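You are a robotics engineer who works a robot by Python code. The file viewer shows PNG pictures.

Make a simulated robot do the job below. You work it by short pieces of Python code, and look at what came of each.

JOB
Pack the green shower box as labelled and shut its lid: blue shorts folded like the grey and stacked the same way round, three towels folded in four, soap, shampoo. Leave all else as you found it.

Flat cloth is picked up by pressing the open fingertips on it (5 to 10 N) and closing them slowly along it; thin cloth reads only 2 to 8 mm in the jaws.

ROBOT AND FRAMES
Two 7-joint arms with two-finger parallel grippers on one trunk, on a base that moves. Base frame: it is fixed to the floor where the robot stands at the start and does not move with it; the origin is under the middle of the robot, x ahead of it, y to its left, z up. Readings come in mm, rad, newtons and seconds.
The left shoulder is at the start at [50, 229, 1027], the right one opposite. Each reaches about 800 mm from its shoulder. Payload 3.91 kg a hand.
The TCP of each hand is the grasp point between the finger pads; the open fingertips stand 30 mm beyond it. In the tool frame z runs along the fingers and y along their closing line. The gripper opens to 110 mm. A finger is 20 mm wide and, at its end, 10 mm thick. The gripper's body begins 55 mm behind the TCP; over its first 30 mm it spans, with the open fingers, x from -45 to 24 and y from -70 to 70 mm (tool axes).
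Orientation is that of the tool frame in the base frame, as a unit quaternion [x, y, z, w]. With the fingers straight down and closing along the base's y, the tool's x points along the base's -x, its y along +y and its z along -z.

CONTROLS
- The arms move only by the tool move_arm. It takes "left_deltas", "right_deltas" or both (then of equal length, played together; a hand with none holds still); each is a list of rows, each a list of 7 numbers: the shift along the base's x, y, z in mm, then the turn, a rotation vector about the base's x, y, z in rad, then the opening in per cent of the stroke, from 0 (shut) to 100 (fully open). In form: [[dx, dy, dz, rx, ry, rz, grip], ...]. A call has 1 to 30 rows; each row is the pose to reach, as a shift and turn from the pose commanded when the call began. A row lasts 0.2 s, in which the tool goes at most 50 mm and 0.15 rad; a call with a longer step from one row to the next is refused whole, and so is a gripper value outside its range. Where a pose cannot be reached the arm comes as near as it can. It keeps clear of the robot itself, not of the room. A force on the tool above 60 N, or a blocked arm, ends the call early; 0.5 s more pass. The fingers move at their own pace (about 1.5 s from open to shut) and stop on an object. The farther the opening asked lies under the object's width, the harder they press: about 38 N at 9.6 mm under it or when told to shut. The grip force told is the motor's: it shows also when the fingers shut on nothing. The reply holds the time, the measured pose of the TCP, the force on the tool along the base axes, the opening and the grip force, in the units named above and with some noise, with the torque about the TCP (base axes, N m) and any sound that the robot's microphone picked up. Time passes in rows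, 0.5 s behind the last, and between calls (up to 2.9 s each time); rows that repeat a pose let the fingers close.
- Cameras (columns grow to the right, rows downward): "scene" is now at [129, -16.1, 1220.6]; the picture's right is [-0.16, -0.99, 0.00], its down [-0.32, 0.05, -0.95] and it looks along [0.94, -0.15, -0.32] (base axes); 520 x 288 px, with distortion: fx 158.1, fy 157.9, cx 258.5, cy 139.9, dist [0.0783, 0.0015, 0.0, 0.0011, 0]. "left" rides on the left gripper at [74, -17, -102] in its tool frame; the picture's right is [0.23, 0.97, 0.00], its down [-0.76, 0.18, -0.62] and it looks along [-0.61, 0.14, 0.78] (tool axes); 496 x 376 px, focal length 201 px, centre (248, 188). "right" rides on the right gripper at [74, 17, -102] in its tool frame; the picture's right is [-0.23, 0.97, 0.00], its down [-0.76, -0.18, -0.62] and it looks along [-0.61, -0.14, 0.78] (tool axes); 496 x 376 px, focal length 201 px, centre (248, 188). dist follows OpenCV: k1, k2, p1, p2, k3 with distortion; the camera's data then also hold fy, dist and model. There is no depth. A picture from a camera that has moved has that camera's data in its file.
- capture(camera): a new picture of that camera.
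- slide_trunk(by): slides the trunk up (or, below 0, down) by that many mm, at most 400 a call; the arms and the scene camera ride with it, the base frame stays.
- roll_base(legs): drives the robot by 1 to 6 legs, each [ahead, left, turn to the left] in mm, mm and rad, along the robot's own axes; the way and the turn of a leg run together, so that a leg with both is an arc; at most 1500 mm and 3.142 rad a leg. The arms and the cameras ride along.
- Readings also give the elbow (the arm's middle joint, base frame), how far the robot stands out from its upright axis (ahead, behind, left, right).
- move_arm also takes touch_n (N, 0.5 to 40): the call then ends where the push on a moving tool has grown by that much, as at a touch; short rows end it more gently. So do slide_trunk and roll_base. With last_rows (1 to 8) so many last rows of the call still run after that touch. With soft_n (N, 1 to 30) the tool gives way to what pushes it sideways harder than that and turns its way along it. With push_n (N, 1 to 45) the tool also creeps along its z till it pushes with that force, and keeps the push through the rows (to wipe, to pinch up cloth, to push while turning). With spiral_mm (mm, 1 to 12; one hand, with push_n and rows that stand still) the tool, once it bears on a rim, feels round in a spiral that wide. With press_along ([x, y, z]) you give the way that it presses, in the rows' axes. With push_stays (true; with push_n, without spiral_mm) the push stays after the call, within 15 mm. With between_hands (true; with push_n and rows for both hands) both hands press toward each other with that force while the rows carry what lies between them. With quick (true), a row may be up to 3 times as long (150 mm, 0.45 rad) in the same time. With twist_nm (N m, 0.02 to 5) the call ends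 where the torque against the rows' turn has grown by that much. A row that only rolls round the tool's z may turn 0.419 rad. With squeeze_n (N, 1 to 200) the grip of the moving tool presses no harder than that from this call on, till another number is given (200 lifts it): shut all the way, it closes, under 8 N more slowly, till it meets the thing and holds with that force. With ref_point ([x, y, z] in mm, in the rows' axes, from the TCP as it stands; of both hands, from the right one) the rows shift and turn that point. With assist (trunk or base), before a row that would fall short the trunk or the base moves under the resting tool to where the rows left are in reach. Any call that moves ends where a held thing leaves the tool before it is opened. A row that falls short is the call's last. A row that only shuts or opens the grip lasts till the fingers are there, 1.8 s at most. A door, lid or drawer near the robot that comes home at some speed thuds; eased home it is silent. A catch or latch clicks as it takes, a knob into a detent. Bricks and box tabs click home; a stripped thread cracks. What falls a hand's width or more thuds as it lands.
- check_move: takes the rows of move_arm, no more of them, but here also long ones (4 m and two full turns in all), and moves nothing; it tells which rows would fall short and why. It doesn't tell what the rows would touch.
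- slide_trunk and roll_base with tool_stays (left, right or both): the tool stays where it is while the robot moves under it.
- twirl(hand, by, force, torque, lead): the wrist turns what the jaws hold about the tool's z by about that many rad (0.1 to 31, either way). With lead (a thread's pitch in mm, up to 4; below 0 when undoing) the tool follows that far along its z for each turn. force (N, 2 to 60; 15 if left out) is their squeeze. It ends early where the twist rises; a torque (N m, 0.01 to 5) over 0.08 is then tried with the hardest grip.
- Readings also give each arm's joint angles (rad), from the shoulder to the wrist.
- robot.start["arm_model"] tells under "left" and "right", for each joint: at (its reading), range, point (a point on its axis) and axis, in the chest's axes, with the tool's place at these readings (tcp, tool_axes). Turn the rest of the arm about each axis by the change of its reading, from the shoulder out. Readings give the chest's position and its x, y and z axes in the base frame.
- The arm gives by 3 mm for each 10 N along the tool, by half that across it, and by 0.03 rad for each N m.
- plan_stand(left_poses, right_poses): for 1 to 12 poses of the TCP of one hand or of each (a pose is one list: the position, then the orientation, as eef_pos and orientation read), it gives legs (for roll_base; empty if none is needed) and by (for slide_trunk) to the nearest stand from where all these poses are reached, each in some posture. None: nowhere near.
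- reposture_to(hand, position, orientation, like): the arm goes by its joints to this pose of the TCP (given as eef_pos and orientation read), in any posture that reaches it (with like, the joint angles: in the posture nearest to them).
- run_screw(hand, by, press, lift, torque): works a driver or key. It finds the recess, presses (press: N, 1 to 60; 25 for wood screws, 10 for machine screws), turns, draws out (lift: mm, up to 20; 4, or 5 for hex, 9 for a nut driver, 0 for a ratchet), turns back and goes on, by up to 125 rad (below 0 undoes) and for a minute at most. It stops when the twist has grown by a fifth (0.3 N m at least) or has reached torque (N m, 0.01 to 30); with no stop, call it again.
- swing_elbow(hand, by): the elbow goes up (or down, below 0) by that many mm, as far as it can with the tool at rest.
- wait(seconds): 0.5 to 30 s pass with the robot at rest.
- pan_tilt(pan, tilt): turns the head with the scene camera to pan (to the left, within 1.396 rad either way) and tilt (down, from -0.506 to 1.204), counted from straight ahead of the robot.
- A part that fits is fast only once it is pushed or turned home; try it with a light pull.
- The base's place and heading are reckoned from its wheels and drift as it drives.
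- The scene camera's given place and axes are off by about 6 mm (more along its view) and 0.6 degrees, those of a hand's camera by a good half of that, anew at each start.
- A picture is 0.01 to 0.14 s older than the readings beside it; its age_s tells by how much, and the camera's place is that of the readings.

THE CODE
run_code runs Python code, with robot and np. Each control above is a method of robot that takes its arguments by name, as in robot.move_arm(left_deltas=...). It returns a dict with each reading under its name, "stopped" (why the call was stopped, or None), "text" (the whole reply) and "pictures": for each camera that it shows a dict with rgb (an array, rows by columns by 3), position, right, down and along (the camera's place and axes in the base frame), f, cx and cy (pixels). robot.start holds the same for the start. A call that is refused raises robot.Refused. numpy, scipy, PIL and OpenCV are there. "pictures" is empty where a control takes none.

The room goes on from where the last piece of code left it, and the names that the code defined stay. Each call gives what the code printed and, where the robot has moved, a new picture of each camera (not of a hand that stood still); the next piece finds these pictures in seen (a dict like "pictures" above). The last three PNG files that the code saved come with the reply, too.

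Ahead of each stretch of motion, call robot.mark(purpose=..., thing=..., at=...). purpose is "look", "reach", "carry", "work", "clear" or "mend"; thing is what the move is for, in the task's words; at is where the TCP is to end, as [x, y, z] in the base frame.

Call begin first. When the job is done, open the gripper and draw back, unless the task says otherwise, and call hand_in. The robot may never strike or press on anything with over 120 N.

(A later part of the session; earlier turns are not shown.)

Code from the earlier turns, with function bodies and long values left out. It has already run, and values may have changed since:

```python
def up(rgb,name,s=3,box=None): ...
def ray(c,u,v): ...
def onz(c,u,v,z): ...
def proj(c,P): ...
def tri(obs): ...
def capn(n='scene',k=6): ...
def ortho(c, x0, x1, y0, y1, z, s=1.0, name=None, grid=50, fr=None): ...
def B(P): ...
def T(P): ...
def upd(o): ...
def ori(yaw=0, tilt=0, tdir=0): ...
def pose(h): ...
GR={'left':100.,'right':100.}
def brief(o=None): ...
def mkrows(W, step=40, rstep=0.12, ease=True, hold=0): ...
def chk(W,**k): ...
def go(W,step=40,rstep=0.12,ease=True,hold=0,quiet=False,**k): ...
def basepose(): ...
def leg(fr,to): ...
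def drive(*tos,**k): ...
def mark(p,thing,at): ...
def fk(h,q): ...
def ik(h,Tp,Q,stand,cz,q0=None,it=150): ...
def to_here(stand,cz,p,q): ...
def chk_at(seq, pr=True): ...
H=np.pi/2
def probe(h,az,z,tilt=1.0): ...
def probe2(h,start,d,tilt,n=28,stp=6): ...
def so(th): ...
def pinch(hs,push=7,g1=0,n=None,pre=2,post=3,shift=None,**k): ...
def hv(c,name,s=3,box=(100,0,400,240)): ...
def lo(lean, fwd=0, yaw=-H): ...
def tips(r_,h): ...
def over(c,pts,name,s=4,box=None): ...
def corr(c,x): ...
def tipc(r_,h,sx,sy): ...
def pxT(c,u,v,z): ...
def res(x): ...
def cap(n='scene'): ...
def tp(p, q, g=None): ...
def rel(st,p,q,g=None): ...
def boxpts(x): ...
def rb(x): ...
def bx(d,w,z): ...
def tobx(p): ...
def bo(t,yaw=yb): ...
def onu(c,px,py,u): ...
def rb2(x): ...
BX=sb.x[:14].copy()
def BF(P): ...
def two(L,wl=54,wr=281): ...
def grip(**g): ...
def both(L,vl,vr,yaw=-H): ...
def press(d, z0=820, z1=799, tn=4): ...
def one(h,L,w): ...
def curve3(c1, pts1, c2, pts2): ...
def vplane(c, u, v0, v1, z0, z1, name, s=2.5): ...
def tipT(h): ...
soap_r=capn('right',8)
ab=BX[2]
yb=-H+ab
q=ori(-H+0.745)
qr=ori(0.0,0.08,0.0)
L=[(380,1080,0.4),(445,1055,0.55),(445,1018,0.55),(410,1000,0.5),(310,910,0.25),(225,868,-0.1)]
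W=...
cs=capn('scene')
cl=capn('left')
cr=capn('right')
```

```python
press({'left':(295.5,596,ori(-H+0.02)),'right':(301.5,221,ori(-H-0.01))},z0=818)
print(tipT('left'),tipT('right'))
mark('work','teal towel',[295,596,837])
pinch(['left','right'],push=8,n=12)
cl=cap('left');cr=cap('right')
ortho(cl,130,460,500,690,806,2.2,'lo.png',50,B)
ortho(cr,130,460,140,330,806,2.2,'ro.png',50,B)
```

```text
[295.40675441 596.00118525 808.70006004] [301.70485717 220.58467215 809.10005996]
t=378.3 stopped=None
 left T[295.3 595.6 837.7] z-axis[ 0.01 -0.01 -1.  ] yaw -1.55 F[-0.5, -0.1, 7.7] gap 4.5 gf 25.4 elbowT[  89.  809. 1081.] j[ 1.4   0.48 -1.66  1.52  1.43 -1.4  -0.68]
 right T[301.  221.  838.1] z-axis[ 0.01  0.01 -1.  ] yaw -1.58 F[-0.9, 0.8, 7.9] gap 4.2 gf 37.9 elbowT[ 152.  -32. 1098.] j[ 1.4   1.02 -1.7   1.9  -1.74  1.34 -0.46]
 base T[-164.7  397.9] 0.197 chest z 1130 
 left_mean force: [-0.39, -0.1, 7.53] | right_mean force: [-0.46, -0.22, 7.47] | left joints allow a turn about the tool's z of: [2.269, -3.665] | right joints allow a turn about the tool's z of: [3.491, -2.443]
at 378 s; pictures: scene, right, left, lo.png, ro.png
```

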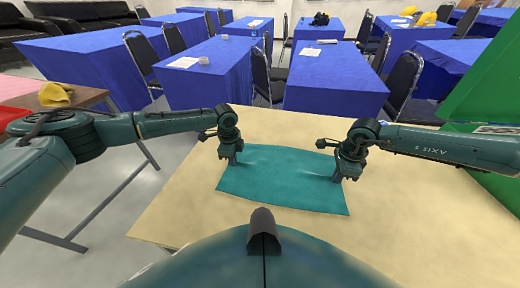

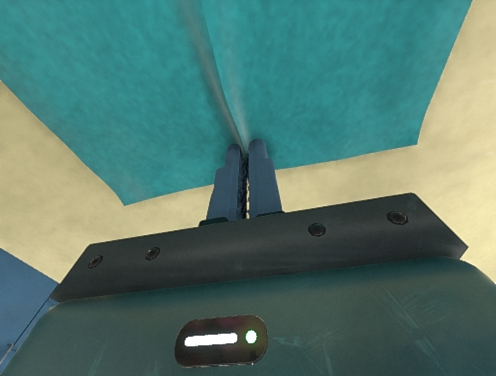

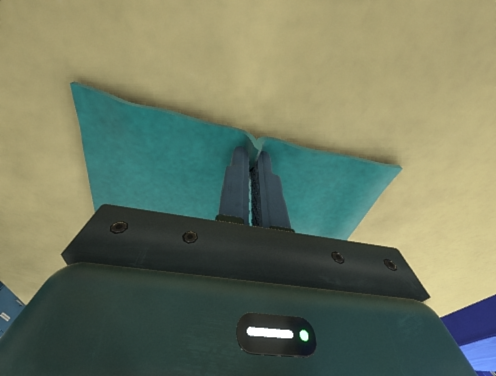

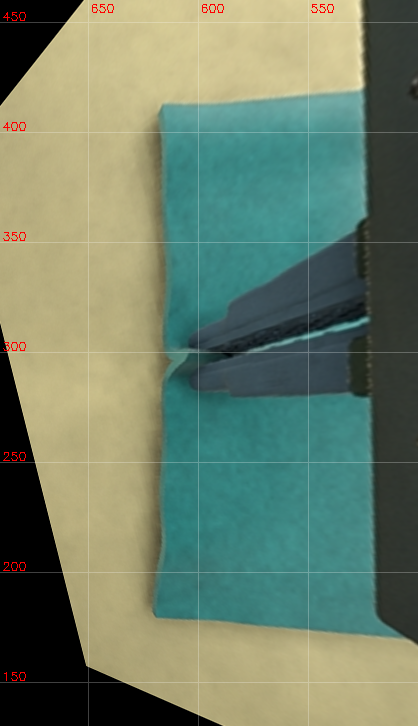

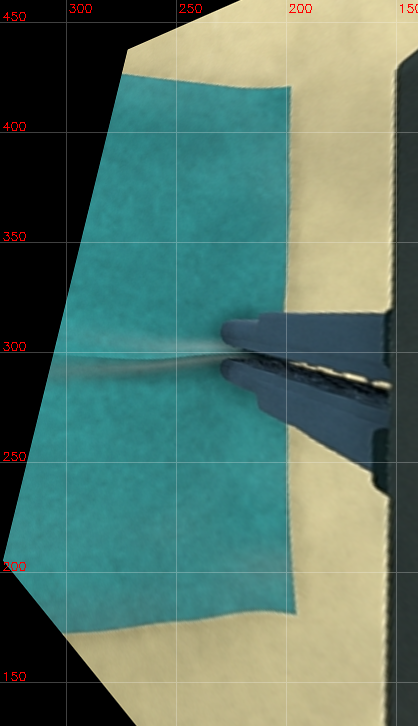

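```python
W={'left':[tp((297,596,850),ori(-H+0.01))],'right':[tp((301,220,850),ori(-H))]}
L=[(325,962,0.15),(355,950,0.3),(355,922,0.35),(325,910,0.4),(270,858,0.45),(235,827,0.5),(218,818,0.5)]
W2=both(L,598,219)
W={h:W[h]+W2[h] for h in W}
chk(W)
mark('work','teal towel',[204,598,844])
go({h:W[h][:2] for h in W},step=25,quiet=True)
go({h:W[h][2:] for h in W},step=20)
cs=capn('scene');ortho(cs,100,450,150,690,810,1.8,'so.png',50,B)
hv(capn('left'),'l.png',3,(150,50,450,290));hv(capn('right'),'r.png',3,(150,0,450,240))
```

```text
13 rows: right hand would fall short: row 13 (row 13: joint 4 at its end (1 is at the shoulder); short by 4.0 mm and 0.0 rad; the last pose is in reach with the trunk moved by 50.0 mm; with assist the robot looks for a place from which the rows are in reach)
t=383.4 stopped=None
 left T[202.9 598.1 844.3] z-axis[ 0.48 -0.   -0.88] yaw -1.57 F[0.2, 0.0, 0.2] gap 4.5 gf 24.4 elbowT[  18.  878. 1070.] j[ 1.32  0.79 -1.77  2.25  0.7  -1.29 -0.15]
 right T[212.5 218.5 846.5] z-axis[ 0.47  0.   -0.88] yaw -1.57 F[0.2, 0.0, 0.0] gap 3.8 gf 38.3 elbowT[ 102.  -72. 1089.] j[ 1.27  1.22 -1.83  2.51 -2.58  1.37  0.1 ]
 base T[-164.7  397.9] 0.197 chest z 1131 
 right hand out of reach, approached as far as the arm can: row 13 (row 13: joint 4 at its end (1 is at the shoulder); short by 9.0 mm and 0.0 rad) | left joints allow a turn about the tool's z of: [3.491, -4.363] | right joints allow a turn about the tool's z of: [3.142, -3.316]
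at 383 s; pictures: scene, right, left, so.png, l.png, r.png
```

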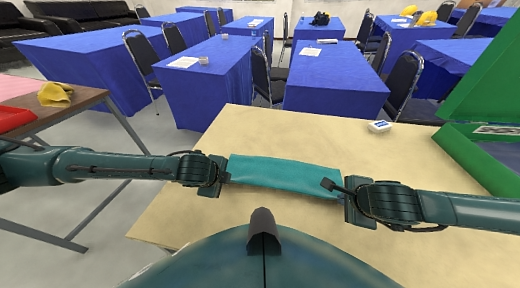

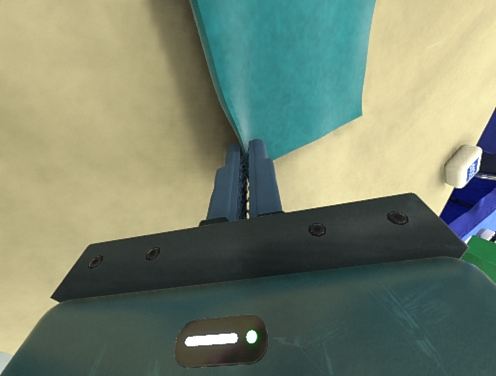

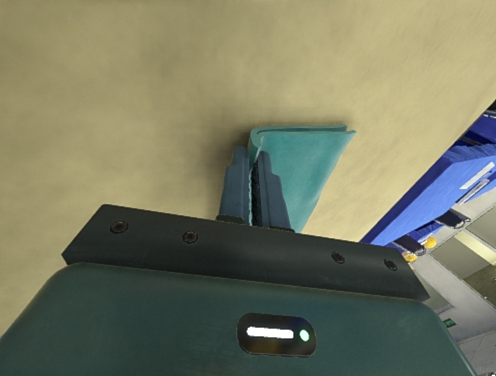

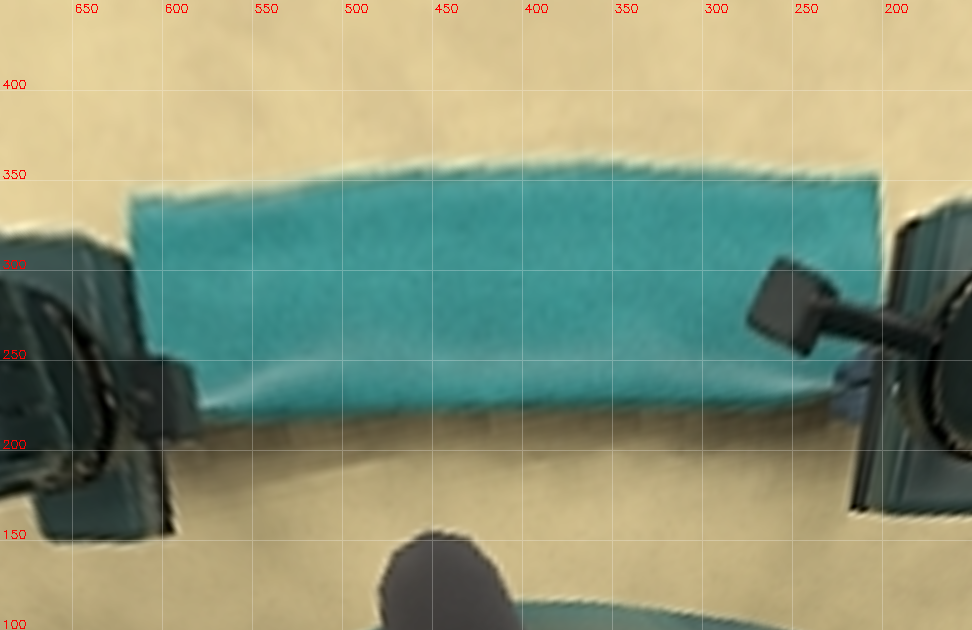

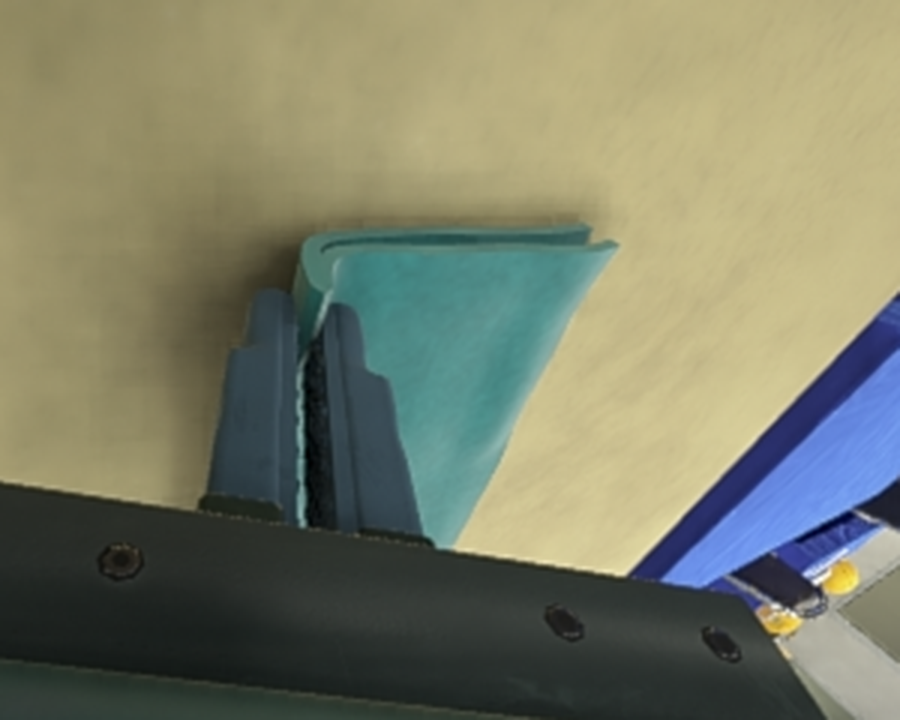

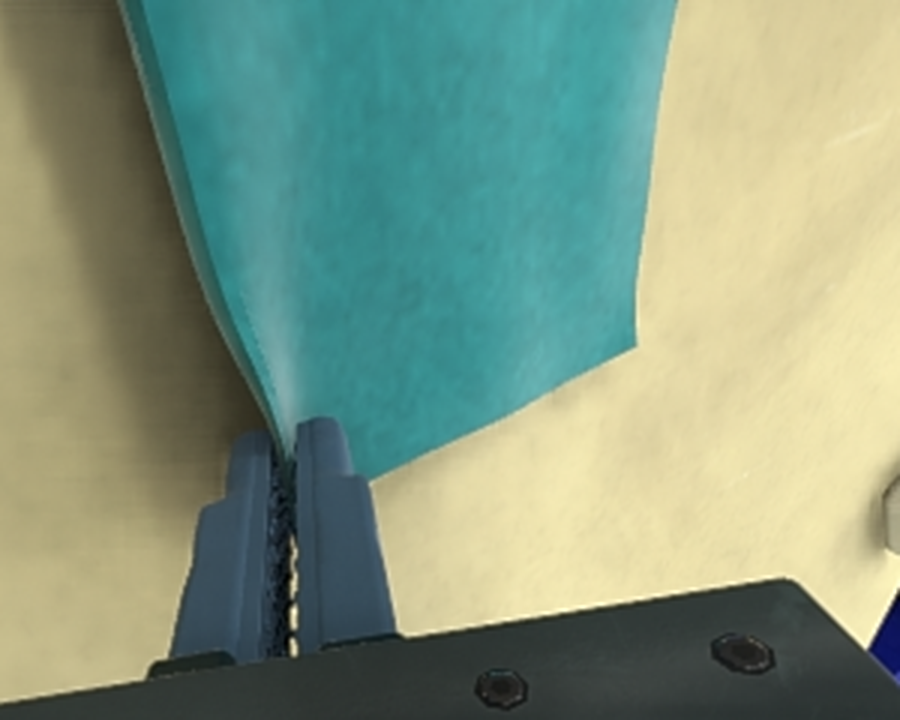

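```python
mark('clear','teal towel',[170,700,1010])
grip(left=22,right=22)
W={'left':[tp((200,600,855),ori(-H,0.42,0),25),tp((190,650,930),ori(-H,0.3,0),35),tp((170,700,985),ori(-H,0.2,0),45)],
   'right':[tp((216,219,857),ori(-H,0.36,0),25),tp((255,320,905),ori(-0.8,0.15,0),45),tp((285,410,905),ori(0),58)]}
chk(W)
mark('reach','teal towel',[285,410,935])
go(W,step=35)
cs=capn('scene');cr=capn('right')
ortho(cs,130,450,150,690,811,1.8,'so.png',50,B)
ortho(cr,130,450,150,690,811,1.8,'ro.png',50,B)
```

```text
16 rows: right hand would fall short: row 1, 2 (row 1: joint 4 at its end (1 is at the shoulder); short by 19.0 mm and 0.052 rad; another posture of the arm reaches the last pose; with assist the robot looks for a place from which the rows are in reach)
t=384.9 stopped=None
 left T[194.  599.1 864. ] z-axis[ 0.45 -0.   -0.9 ] yaw -1.58 F[0.1, 0.2, -0.1] gap 24.6 gf 0.0 elbowT[  17.  881. 1081.] j[ 1.36  0.81 -1.73  2.29  0.8  -1.34 -0.17]
 right T[212.5 218.6 849.8] z-axis[ 0.47  0.   -0.88] yaw -1.57 F[-0.1, -0.3, -0.4] gap 24.0 gf 0.1 elbowT[ 102.  -73. 1091.] j[ 1.28  1.22 -1.82  2.51 -2.55  1.38  0.09]
 base T[-164.7  397.9] 0.197 chest z 1131 
 right hand out of reach, approached as far as the arm can: row 1 (row 1: joint 4 at its end (1 is at the shoulder); short by 18.0 mm and 0.052 rad) | left joints allow a turn about the tool's z of: [3.316, -4.363] | right joints allow a turn about the tool's z of: [3.142, -3.316]
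at 385 s; pictures: scene, right, left, so.png, ro.png
```

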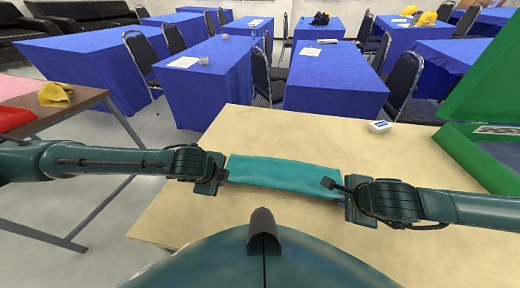

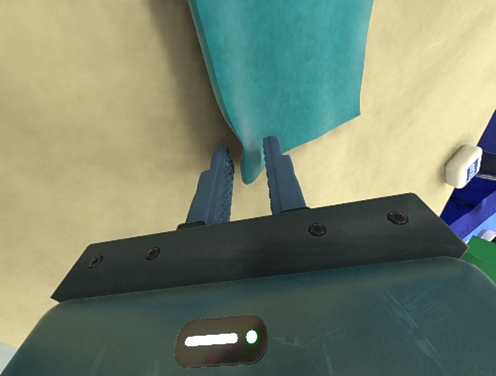

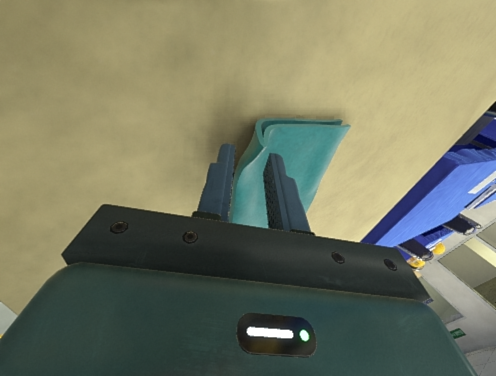

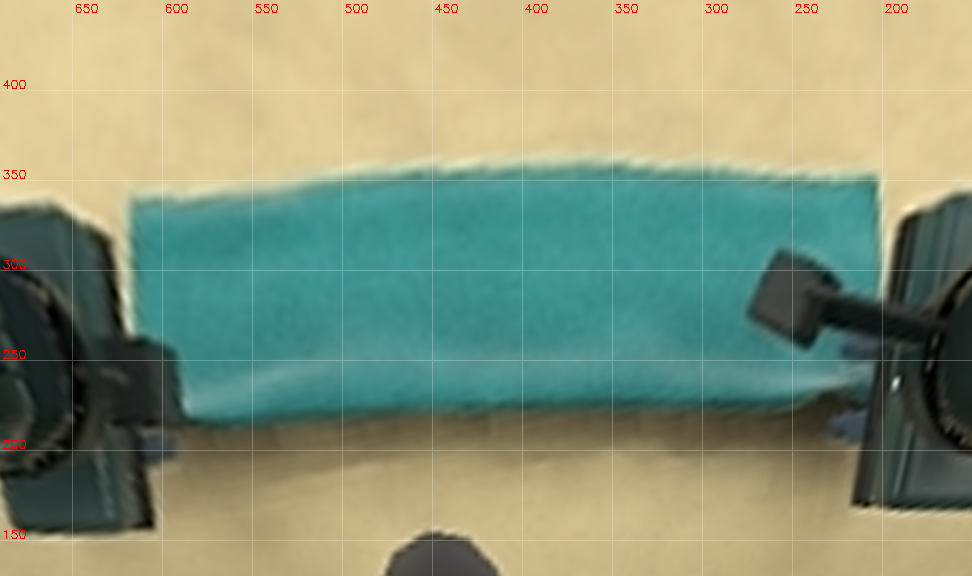

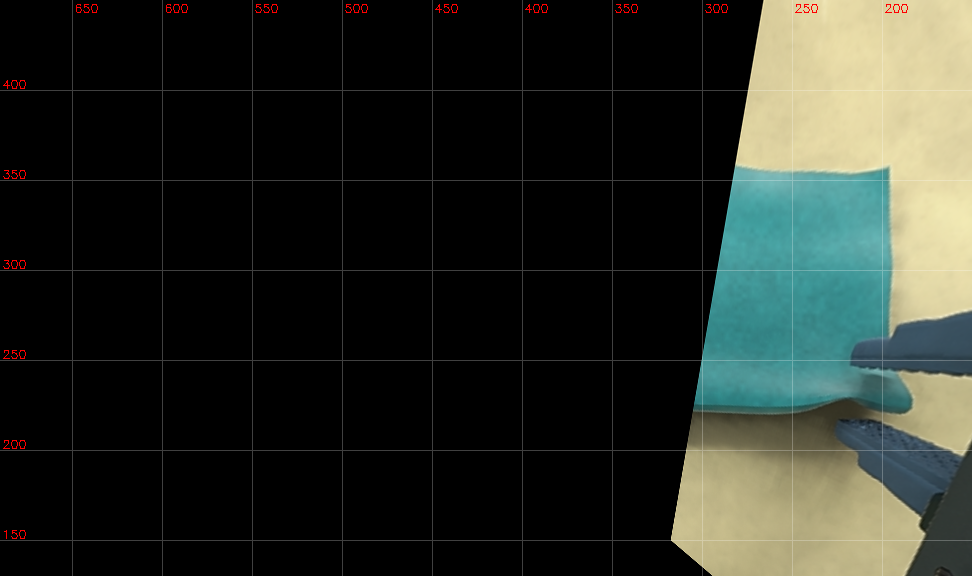

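```python
GR['left']=GR['right']=23
W={'left':[tp((198,605,865),ori(-H,0.4,0),25),tp((190,650,930),ori(-H,0.3,0),35),tp((170,700,985),ori(-H,0.2,0),45)],
   'right':[tp((226,219,858),ori(-H,0.2,0),25),tp((258,320,905),ori(-0.8,0.08,0),45),tp((285,410,905),ori(0),58)]}
def safe(W,**k):
    t=chk(W,**{a:b for a,b in k.items() if a in('step','rstep','ease')})['text']
    if 'every row is in reach' in t: return go(W,**k)
    print('NOT RUN')
mark('reach','teal towel',[285,410,935])
safe(W,step=35)
cs=capn('scene');cr=capn('right')
ortho(cs,130,450,150,690,811,1.8,'so.png',50,B)
ortho(cr,130,450,150,690,811,1.8,'ro.png',50,B)
```

```text
17 rows: every row is in reach
t=388.9 stopped=None
 left T[ 164.1  700.  1014.6] z-axis[ 0.2  -0.   -0.98] yaw -1.57 F[-0.1, -0.1, 0.1] gap 50.6 gf 0.0 elbowT[ -67.  927. 1156.] j[ 1.73  1.12 -1.49  2.24  1.61 -1.58 -0.65]
 right T[285.5 409.7 935.5] z-axis[ 0.  0. -1.] yaw -0.00 F[0.0, -0.1, -0.4] gap 63.0 gf 0.1 elbowT[ 232.  113. 1134.] j[ 1.59  0.49 -1.61  1.75 -1.56  1.54 -1.68]
 base T[-164.7  397.9] 0.197 chest z 1130 
 left joints allow a turn about the tool's z of: [2.269, -3.665] | right joints allow a turn about the tool's z of: [4.712, -1.222]
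at 389 s; pictures: scene, right, left, so.png, ro.png
```

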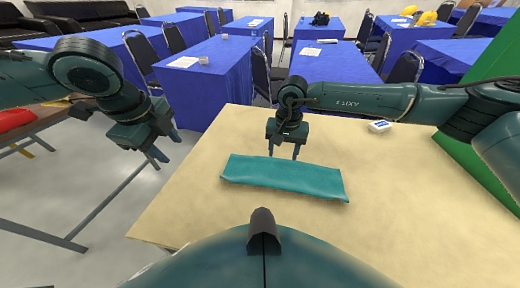

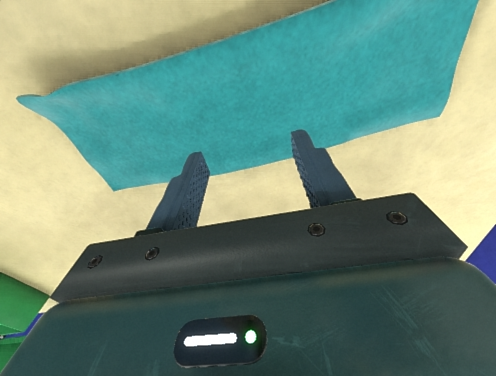

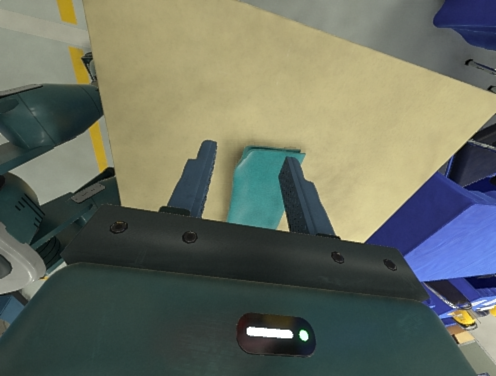

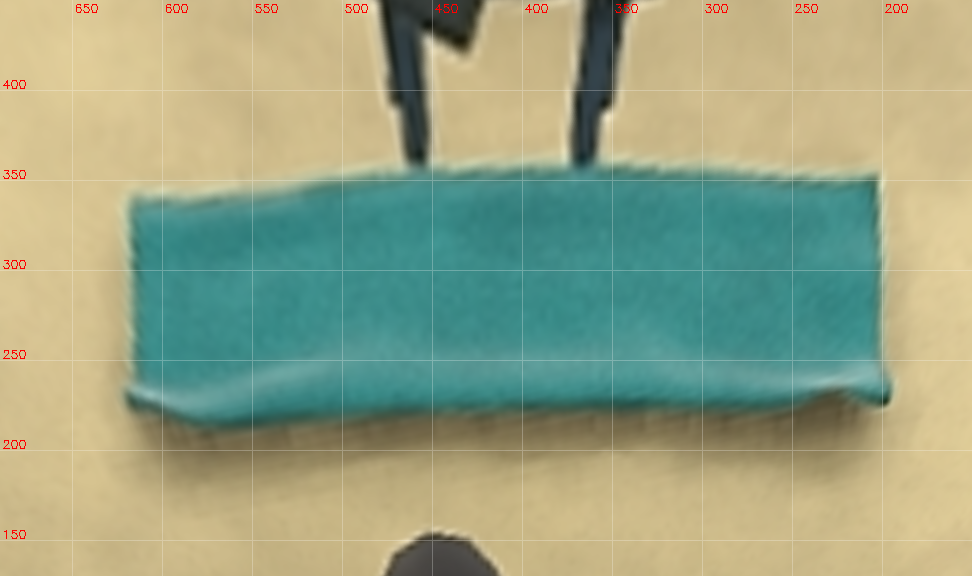

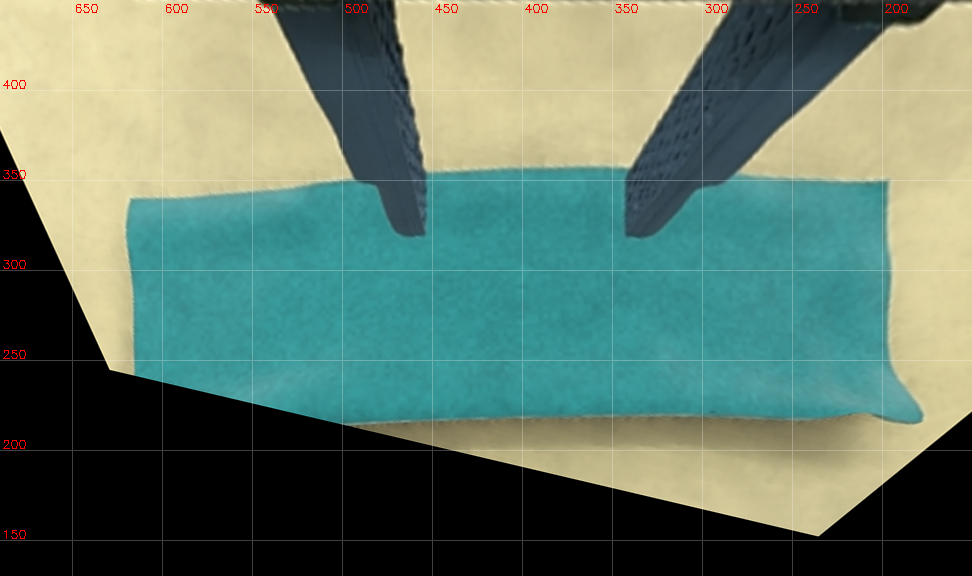

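```python
press({'right':(284,407.5,ori(0.02))},z0=828)
print(tipT('right'))
mark('work','teal towel',[284,407,840])
pinch(['right'],push=8,n=13)
print(tipT('right'))
cs=capn('scene');ortho(cs,130,450,150,690,811,1.8,'so.png',50,B)
```

```text
[284.41756048 407.29461741 812.60060039]
t=397.9 stopped=None
 left T[ 163.6  699.9 1014.7] z-axis[ 0.2  -0.   -0.98] yaw -1.57 F[-0.2, -0.1, 0.2] gap 50.6 gf 0.1 elbowT[ -67.  927. 1156.] j[ 1.73  1.12 -1.49  2.24  1.61 -1.58 -0.65]
 right T[284.1 408.  841. ] z-axis[ 0.    0.01 -1.  ] yaw 0.02 F[-0.6, -0.5, 7.8] gap 9.0 gf 37.6 elbowT[ 231.  117. 1087.] j[ 1.43  0.48 -1.7   1.71 -1.73  1.39 -1.71]
 base T[-164.7  397.9] 0.197 chest z 1130 
 left_mean force: [-0.19, -0.06, 0.15] | right_mean force: [0.0, -0.54, 7.49] | right joints allow a turn about the tool's z of: [5.061, -1.222]
[284.18507175 408.22798139 811.0006003 ]
at 398 s; pictures: scene, right, so.png
```

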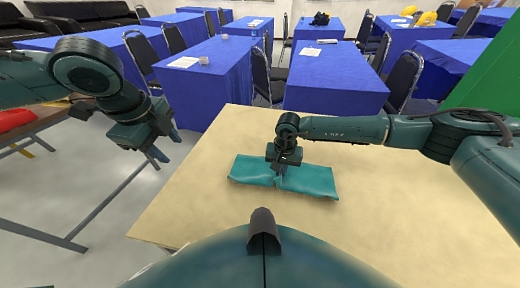

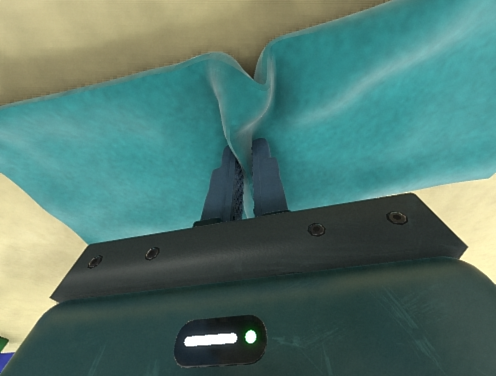

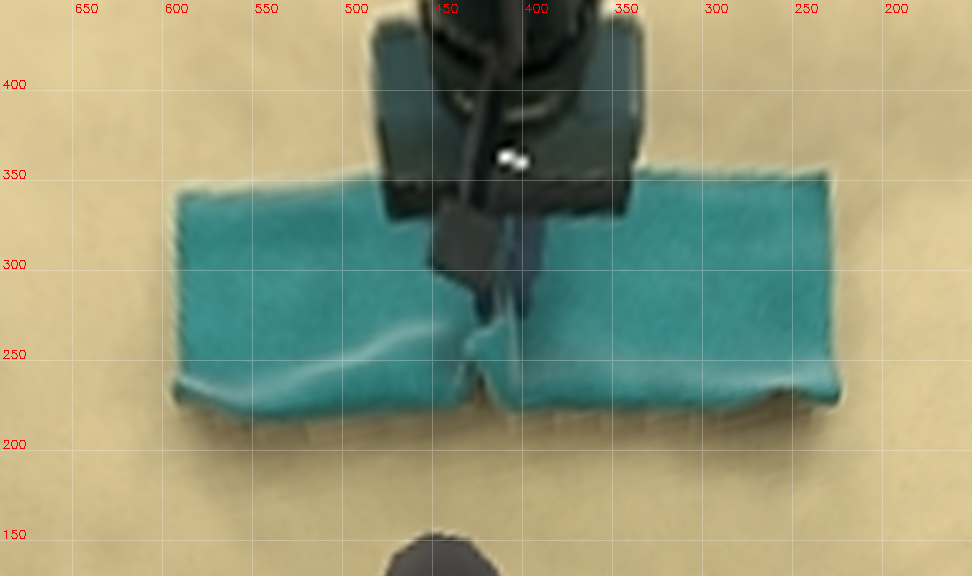

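```python
up(soap_r['rgb'],'r.png',14,(272,66,328,126))
ortho(soap_r,570,720,-70,90,826,5,'ro.png',25,B)
cs=capn('scene',12);up(cs['rgb'],'s.png',20,(360,112,400,142))
```

```text
at 398 s; pictures: r.png, ro.png, s.png
```

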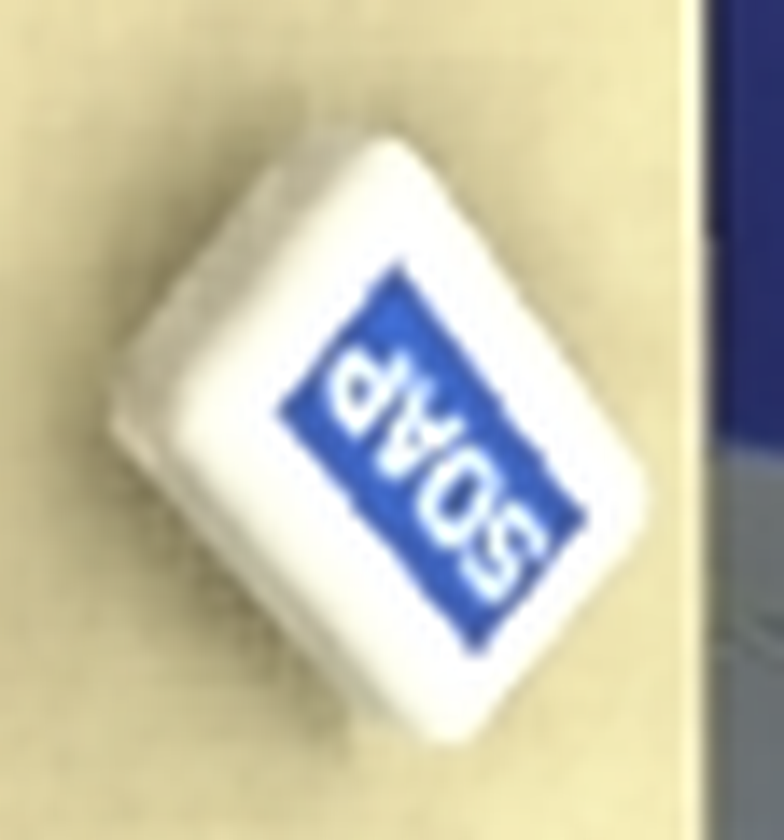

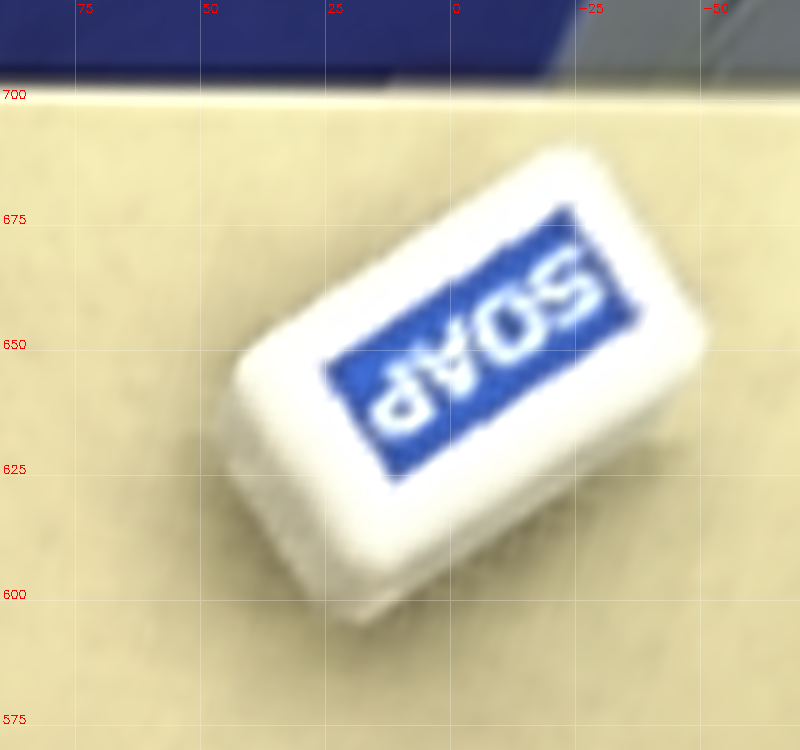

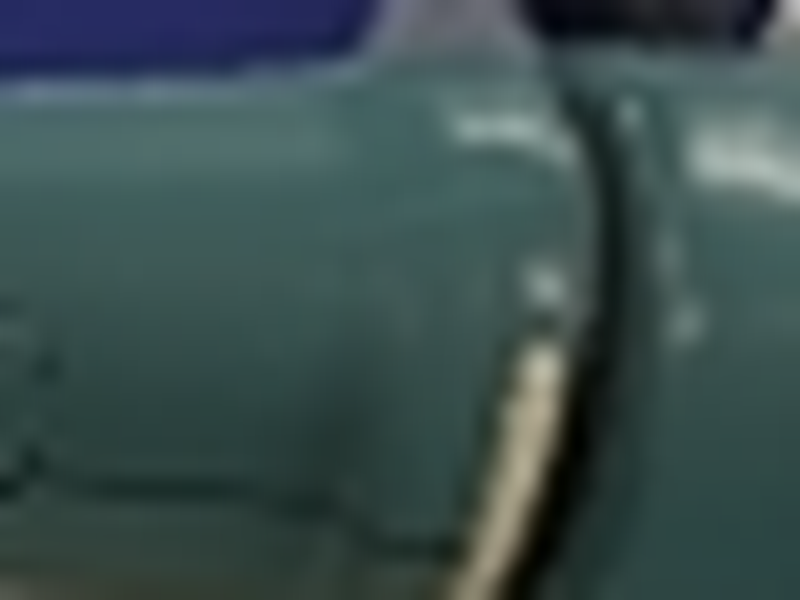

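```python
td=0.602
def okk(st,h,p,q,cz=1130):
    t=chk_at([(st,cz,{h:tp(p,q)[:2]})],pr=False)
    return 'ok' if 'every row' in t else t[t.find('(row 1:')+8:][:75]
print('LEFT pick')
for st in [(-125,-220,0),(-150,-250,-0.2),(-165,-250,-0.3),(-165,-200,-0.3),(-165,-320,-0.3)]:
    for t in (0.6,0.8,0.95):
        print(st,t,okk(st,'left',(655,4,812),ori(td-np.pi,t,td)))
print('LEFT place')
for st in [(-125,-400,0),(-148,-400,-0.15),(-160,-400,-0.25)]:
    for t in (0,0.25):
        print(st,t,okk(st,'left',bx(40,440,818),ori(ab-np.pi,t,ab)))
print('RIGHT pick')
for st in [(-125,150,0),(-165,50,0.3),(-184,0,0.5),(-184,-100,0.5)]:
    for t in (0.6,0.8,0.95):
        print(st,t,okk(st,'right',(655,4,812),ori(td-np.pi,t,td)))
```

```text
LEFT pick
(-125, -220, 0) 0.6 the arm is stretched; short by 42.0 mm and 0.087 rad; no clear posture reac
(-125, -220, 0) 0.8 the arm is stretched; short by 22.0 mm and 0.052 rad; the last pose is in r
(-125, -220, 0) 0.95 the arm is stretched; short by 13.0 mm and 0.035 rad; the last pose is in r
(-150, -250, -0.2) 0.6 the arm is stretched; short by 17.0 mm and 0.035 rad; the last pose is in r
(-150, -250, -0.2) 0.8 ok
(-150, -250, -0.2) 0.95 ok
(-165, -250, -0.3) 0.6 the arm is stretched; short by 9.0 mm and 0.017 rad; the last pose is in re
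(-165, -250, -0.3) 0.8 ok
(-165, -250, -0.3) 0.95 ok
(-165, -200, -0.3) 0.6 the arm is stretched; short by 13.0 mm and 0.017 rad; the last pose is in r
(-165, -200, -0.3) 0.8 ok
(-165, -200, -0.3) 0.95 ok
(-165, -320, -0.3) 0.6 the arm is stretched; short by 12.0 mm and 0.017 rad; the last pose is in r
(-165, -320, -0.3) 0.8 ok
(-165, -320, -0.3) 0.95 ok
LEFT place
(-125, -400, 0) 0 the arm would meet the other arm; short by 292.0 mm and 0.733 rad; no clear
(-125, -400, 0) 0.25 the arm would meet the other arm; short by 295.0 mm and 0.733 rad; no clear
(-148, -400, -0.15) 0 the arm would meet the other arm; short by 205.0 mm and 0.524 rad; no clear
(-148, -400, -0.15) 0.25 the arm would meet the other arm; short by 221.0 mm and 0.541 rad; no clear
(-160, -400, -0.25) 0 the arm is stretched; short by 24.0 mm and 0.052 rad; no clear posture reac
(-160, -400, -0.25) 0.25 the arm would meet the other arm; short by 157.0 mm and 0.384 rad; the last
RIGHT pick
(-125, 150, 0) 0.6 the arm is stretched; short by 52.0 mm and 0.367 rad; no clear posture reac
(-125, 150, 0) 0.8 the arm is stretched; short by 21.0 mm and 0.14 rad; the last pose is in re
(-125, 150, 0) 0.95 ok
(-165, 50, 0.3) 0.6 the arm is stretched; short by 20.0 mm and 0.122 rad; the last pose is in r
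(-165, 50, 0.3) 0.8 ok
(-165, 50, 0.3) 0.95 ok
(-184, 0, 0.5) 0.6 ok
(-184, 0, 0.5) 0.8 ok
(-184, 0, 0.5) 0.95 ok
(-184, -100, 0.5) 0.6 the arm is stretched; short by 34.0 mm and 0.227 rad; no clear posture reac
(-184, -100, 0.5) 0.8 ok
(-184, -100, 0.5) 0.95 ok
at 398 s; pictures: scene
```

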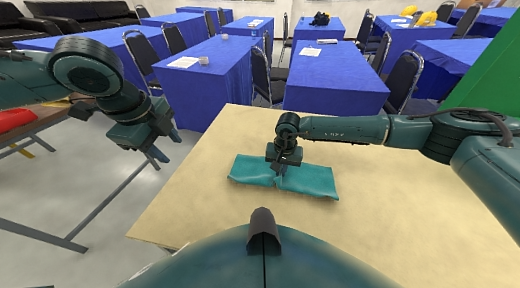

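```python
stB=(-148,-398,0.085)
PL=[(215,1090,.5),(255,1040,.65),(322,1020,.85),(324,992,.85),(285,985,.75),(235,950,.6),(178,900,.4),(140,878,.15)]
chk_at([(stB,1130,{'right':tp(bx(d,476,z),bo(t,yb))[:2]}) for d,z,t in PL])
p,q,_=tp(bx(170,476,1110),bo(.4,yb))
e=rel(stB,p,q);print(e[0])
W={'right':[tp((284,408,900),ori(0.02)),tp((290,400,1010),ori(0.02)),tp((380,290,1090),ori(-0.65,0.2,0.1)),e]}
mark('carry','teal towel',e[0])
safe(W,step=30,rstep=0.1)
cs=capn('scene');up(cs['rgb'],'s.png',4,(280,20,520,200))
hv(capn('right'),'r.png',3,(100,0,400,240))
```

```text
every row is in reach
[ 490.19101001  189.47177548 1137.63182982]
23 rows: every row is in reach
t=402.9 stopped=None
 left T[ 164.3  699.9 1014.4] z-axis[ 0.2  -0.   -0.98] yaw -1.57 F[-0.3, 0.0, 0.0] gap 50.6 gf 0.2 elbowT[ -67.  927. 1156.] j[ 1.74  1.12 -1.49  2.24  1.61 -1.58 -0.65]
 right T[ 490.   188.3 1133.4] z-axis[ 0.37  0.07 -0.92] yaw -1.38 F[-0.2, 0.1, -1.1] gap 9.0 gf 37.9 elbowT[ 186.   20. 1197.] j[ 1.86  0.8  -1.45  1.23 -1.65  1.59 -1.14]
 base T[-164.7  397.9] 0.197 chest z 1129 
 right joints allow a turn about the tool's z of: [4.189, -1.745]
at 403 s; pictures: scene, right, s.png, r.png
```

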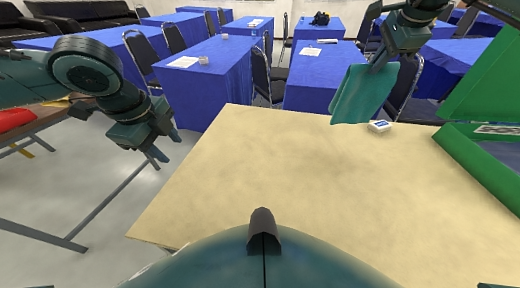

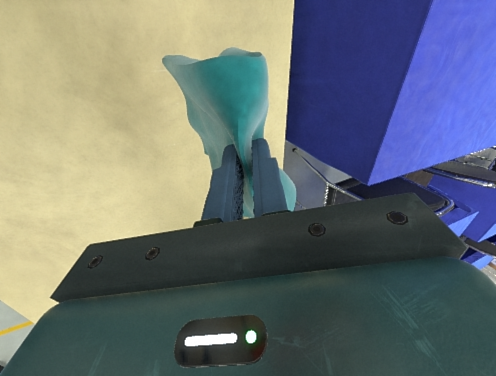

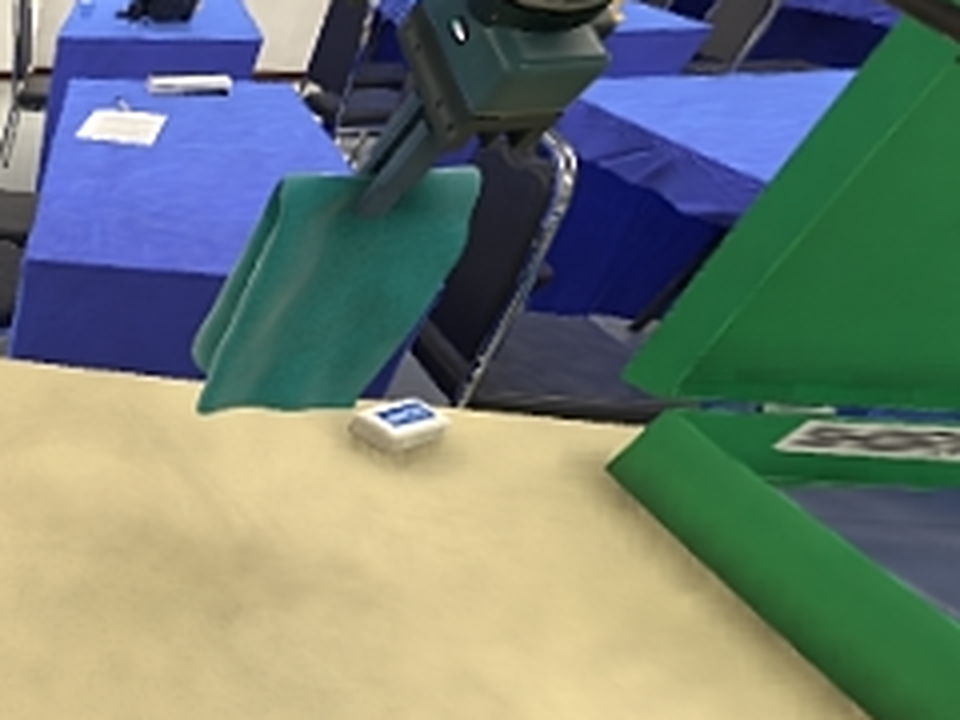

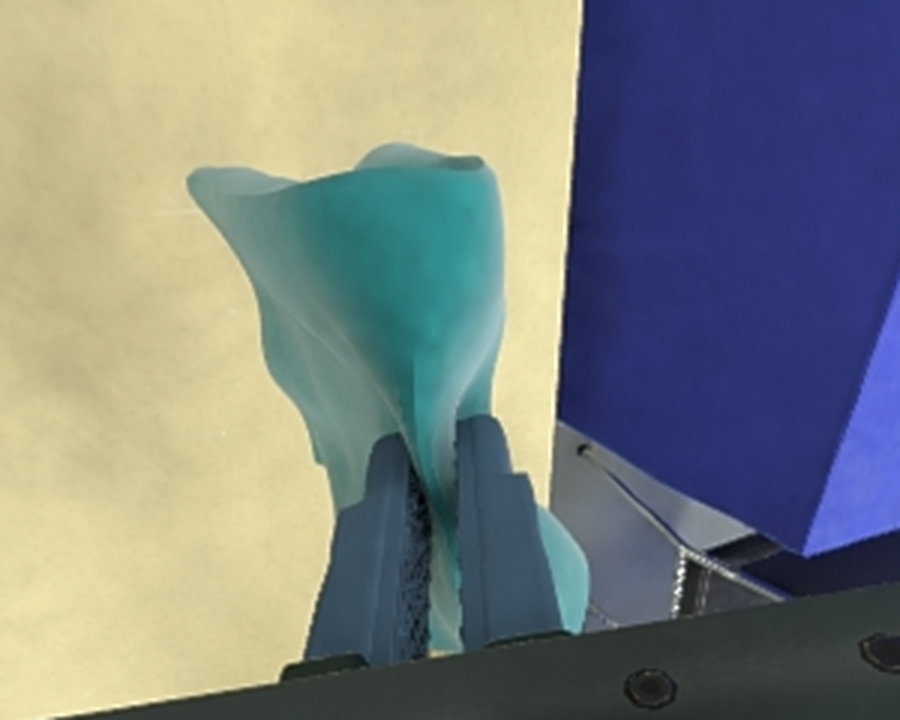

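```python
mark('carry','teal towel',tp(bx(170,476,1110),bo(.4,yb))[0])
drive(stB)
o=upd(robot.pan_tilt(pan=-0.25,tilt=0.75))
cs=capn('scene');cr=capn('right')
ortho(cr,-50,400,-640,-300,877,2,'ro.png',50,BF)
ortho(cs,-50,400,-640,50,877,1.5,'so.png',50,BF)
up(cs['rgb'],'s.png',2.5)
```

```text
t=410.3 stopped=None
 left T[ 202.9  -96.1 1014.3] z-axis[ 0.2  -0.03 -0.98] yaw -1.69 F[-0.3, 0.0, 0.2] gap 50.6 gf 0.1 elbowT[   2.  157. 1156.] j[ 1.74  1.12 -1.49  2.24  1.61 -1.58 -0.65]
 right T[ 462.6 -643.3 1133.7] z-axis[ 0.38  0.03 -0.92] yaw -1.50 F[-0.3, 0.0, -0.9] gap 9.0 gf 38.4 elbowT[ 141. -773. 1197.] j[ 1.86  0.8  -1.45  1.24 -1.65  1.59 -1.14]
 base T[-161.4 -355.5] 0.075 chest z 1129
at 412 s; pictures: scene, right, left, ro.png, so.png, s.png
```

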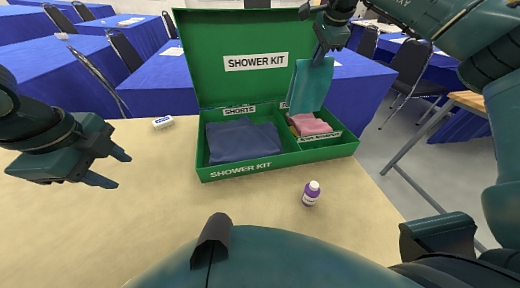

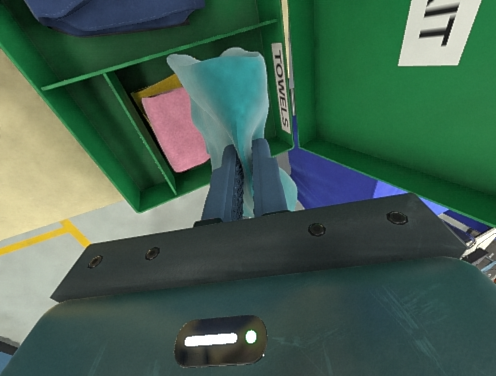

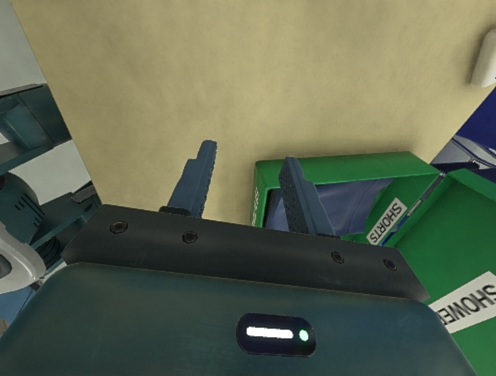

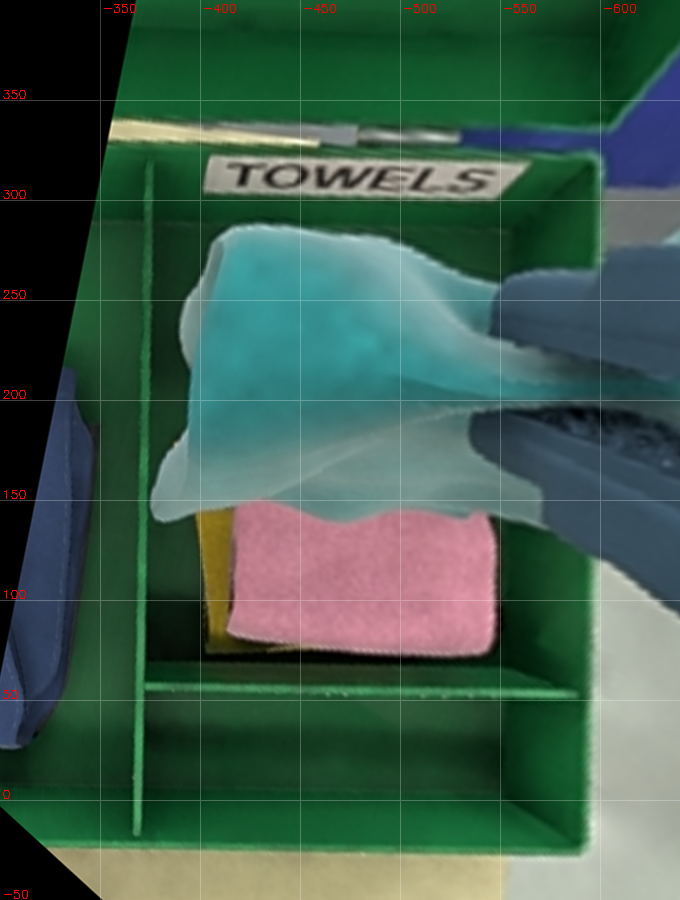

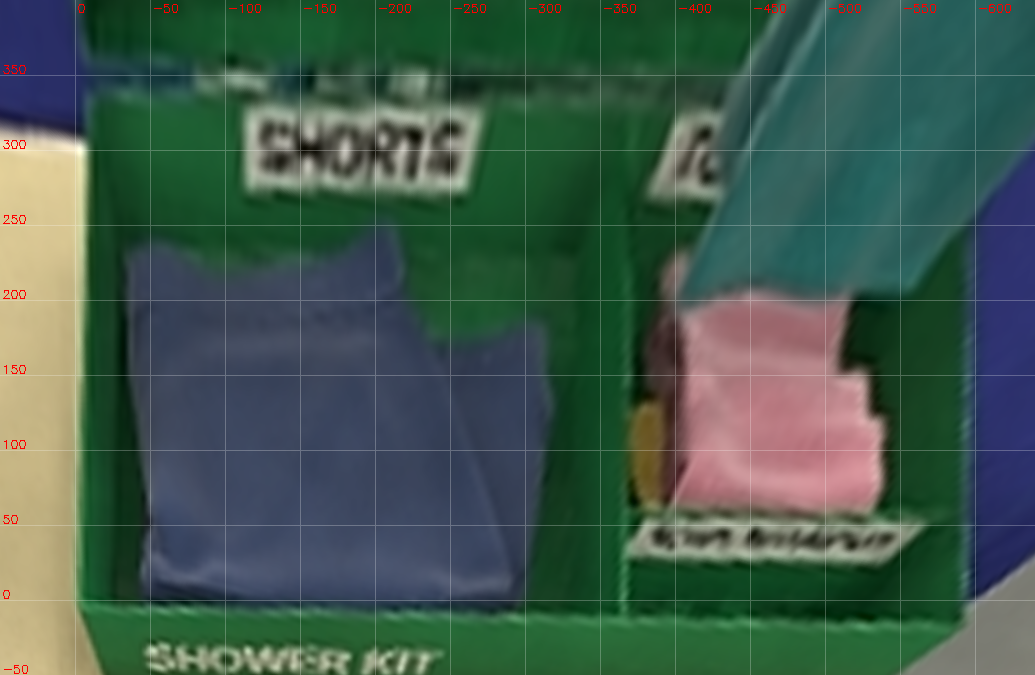

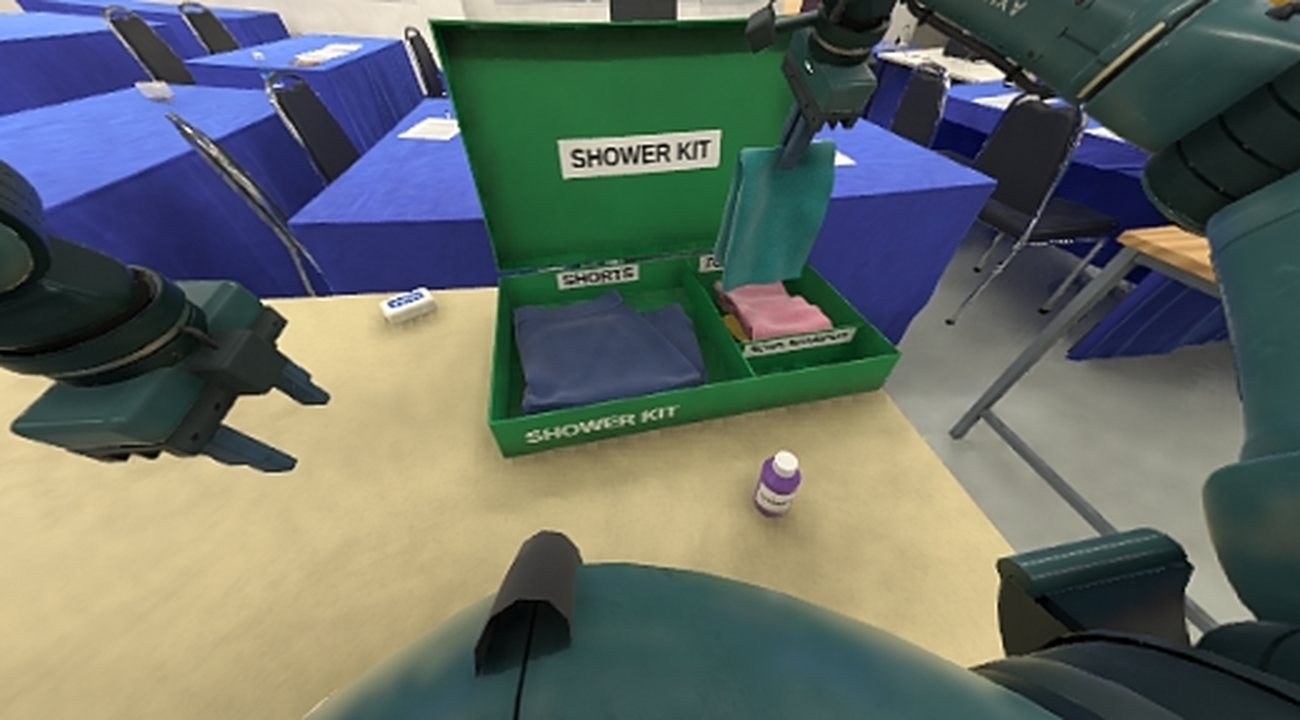

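```python
o_=bx(-9,4,0);BX[0],BX[1],BX[2]=o_[0],o_[1],BX[2]-0.022
ab=BX[2];yb=-H+ab
ortho(cr,-50,400,-640,-300,877,2,'ro.png',50,BF)
PL=[(215,1085,.5),(250,1035,.65),(320,1018,.85),(322,992,.85),(285,985,.75),(235,950,.6),(178,900,.4),(140,878,.15)]
chk(one('right',PL,480))
print(tobx(tipT('right')))
for nm,a,b in [('near-left',(725/2.5,290/2.5),(163,58)),('far-left',(716/2.5,268/2.5),(233,48))]:
    p,e=tri([(cs,*a),(cr,*b)]);print(nm,tobx(T(p)),p[2],e)
```

```text
13 rows: every row is in reach
[174.51310294 432.67391416]
near-left [152.34769665 367.70664299] 923.9 [0.8, 0.8]
far-left [245.45189514 383.51101652] 907.6 [3.9, 3.9]
at 412 s; pictures: scene, ro.png
```

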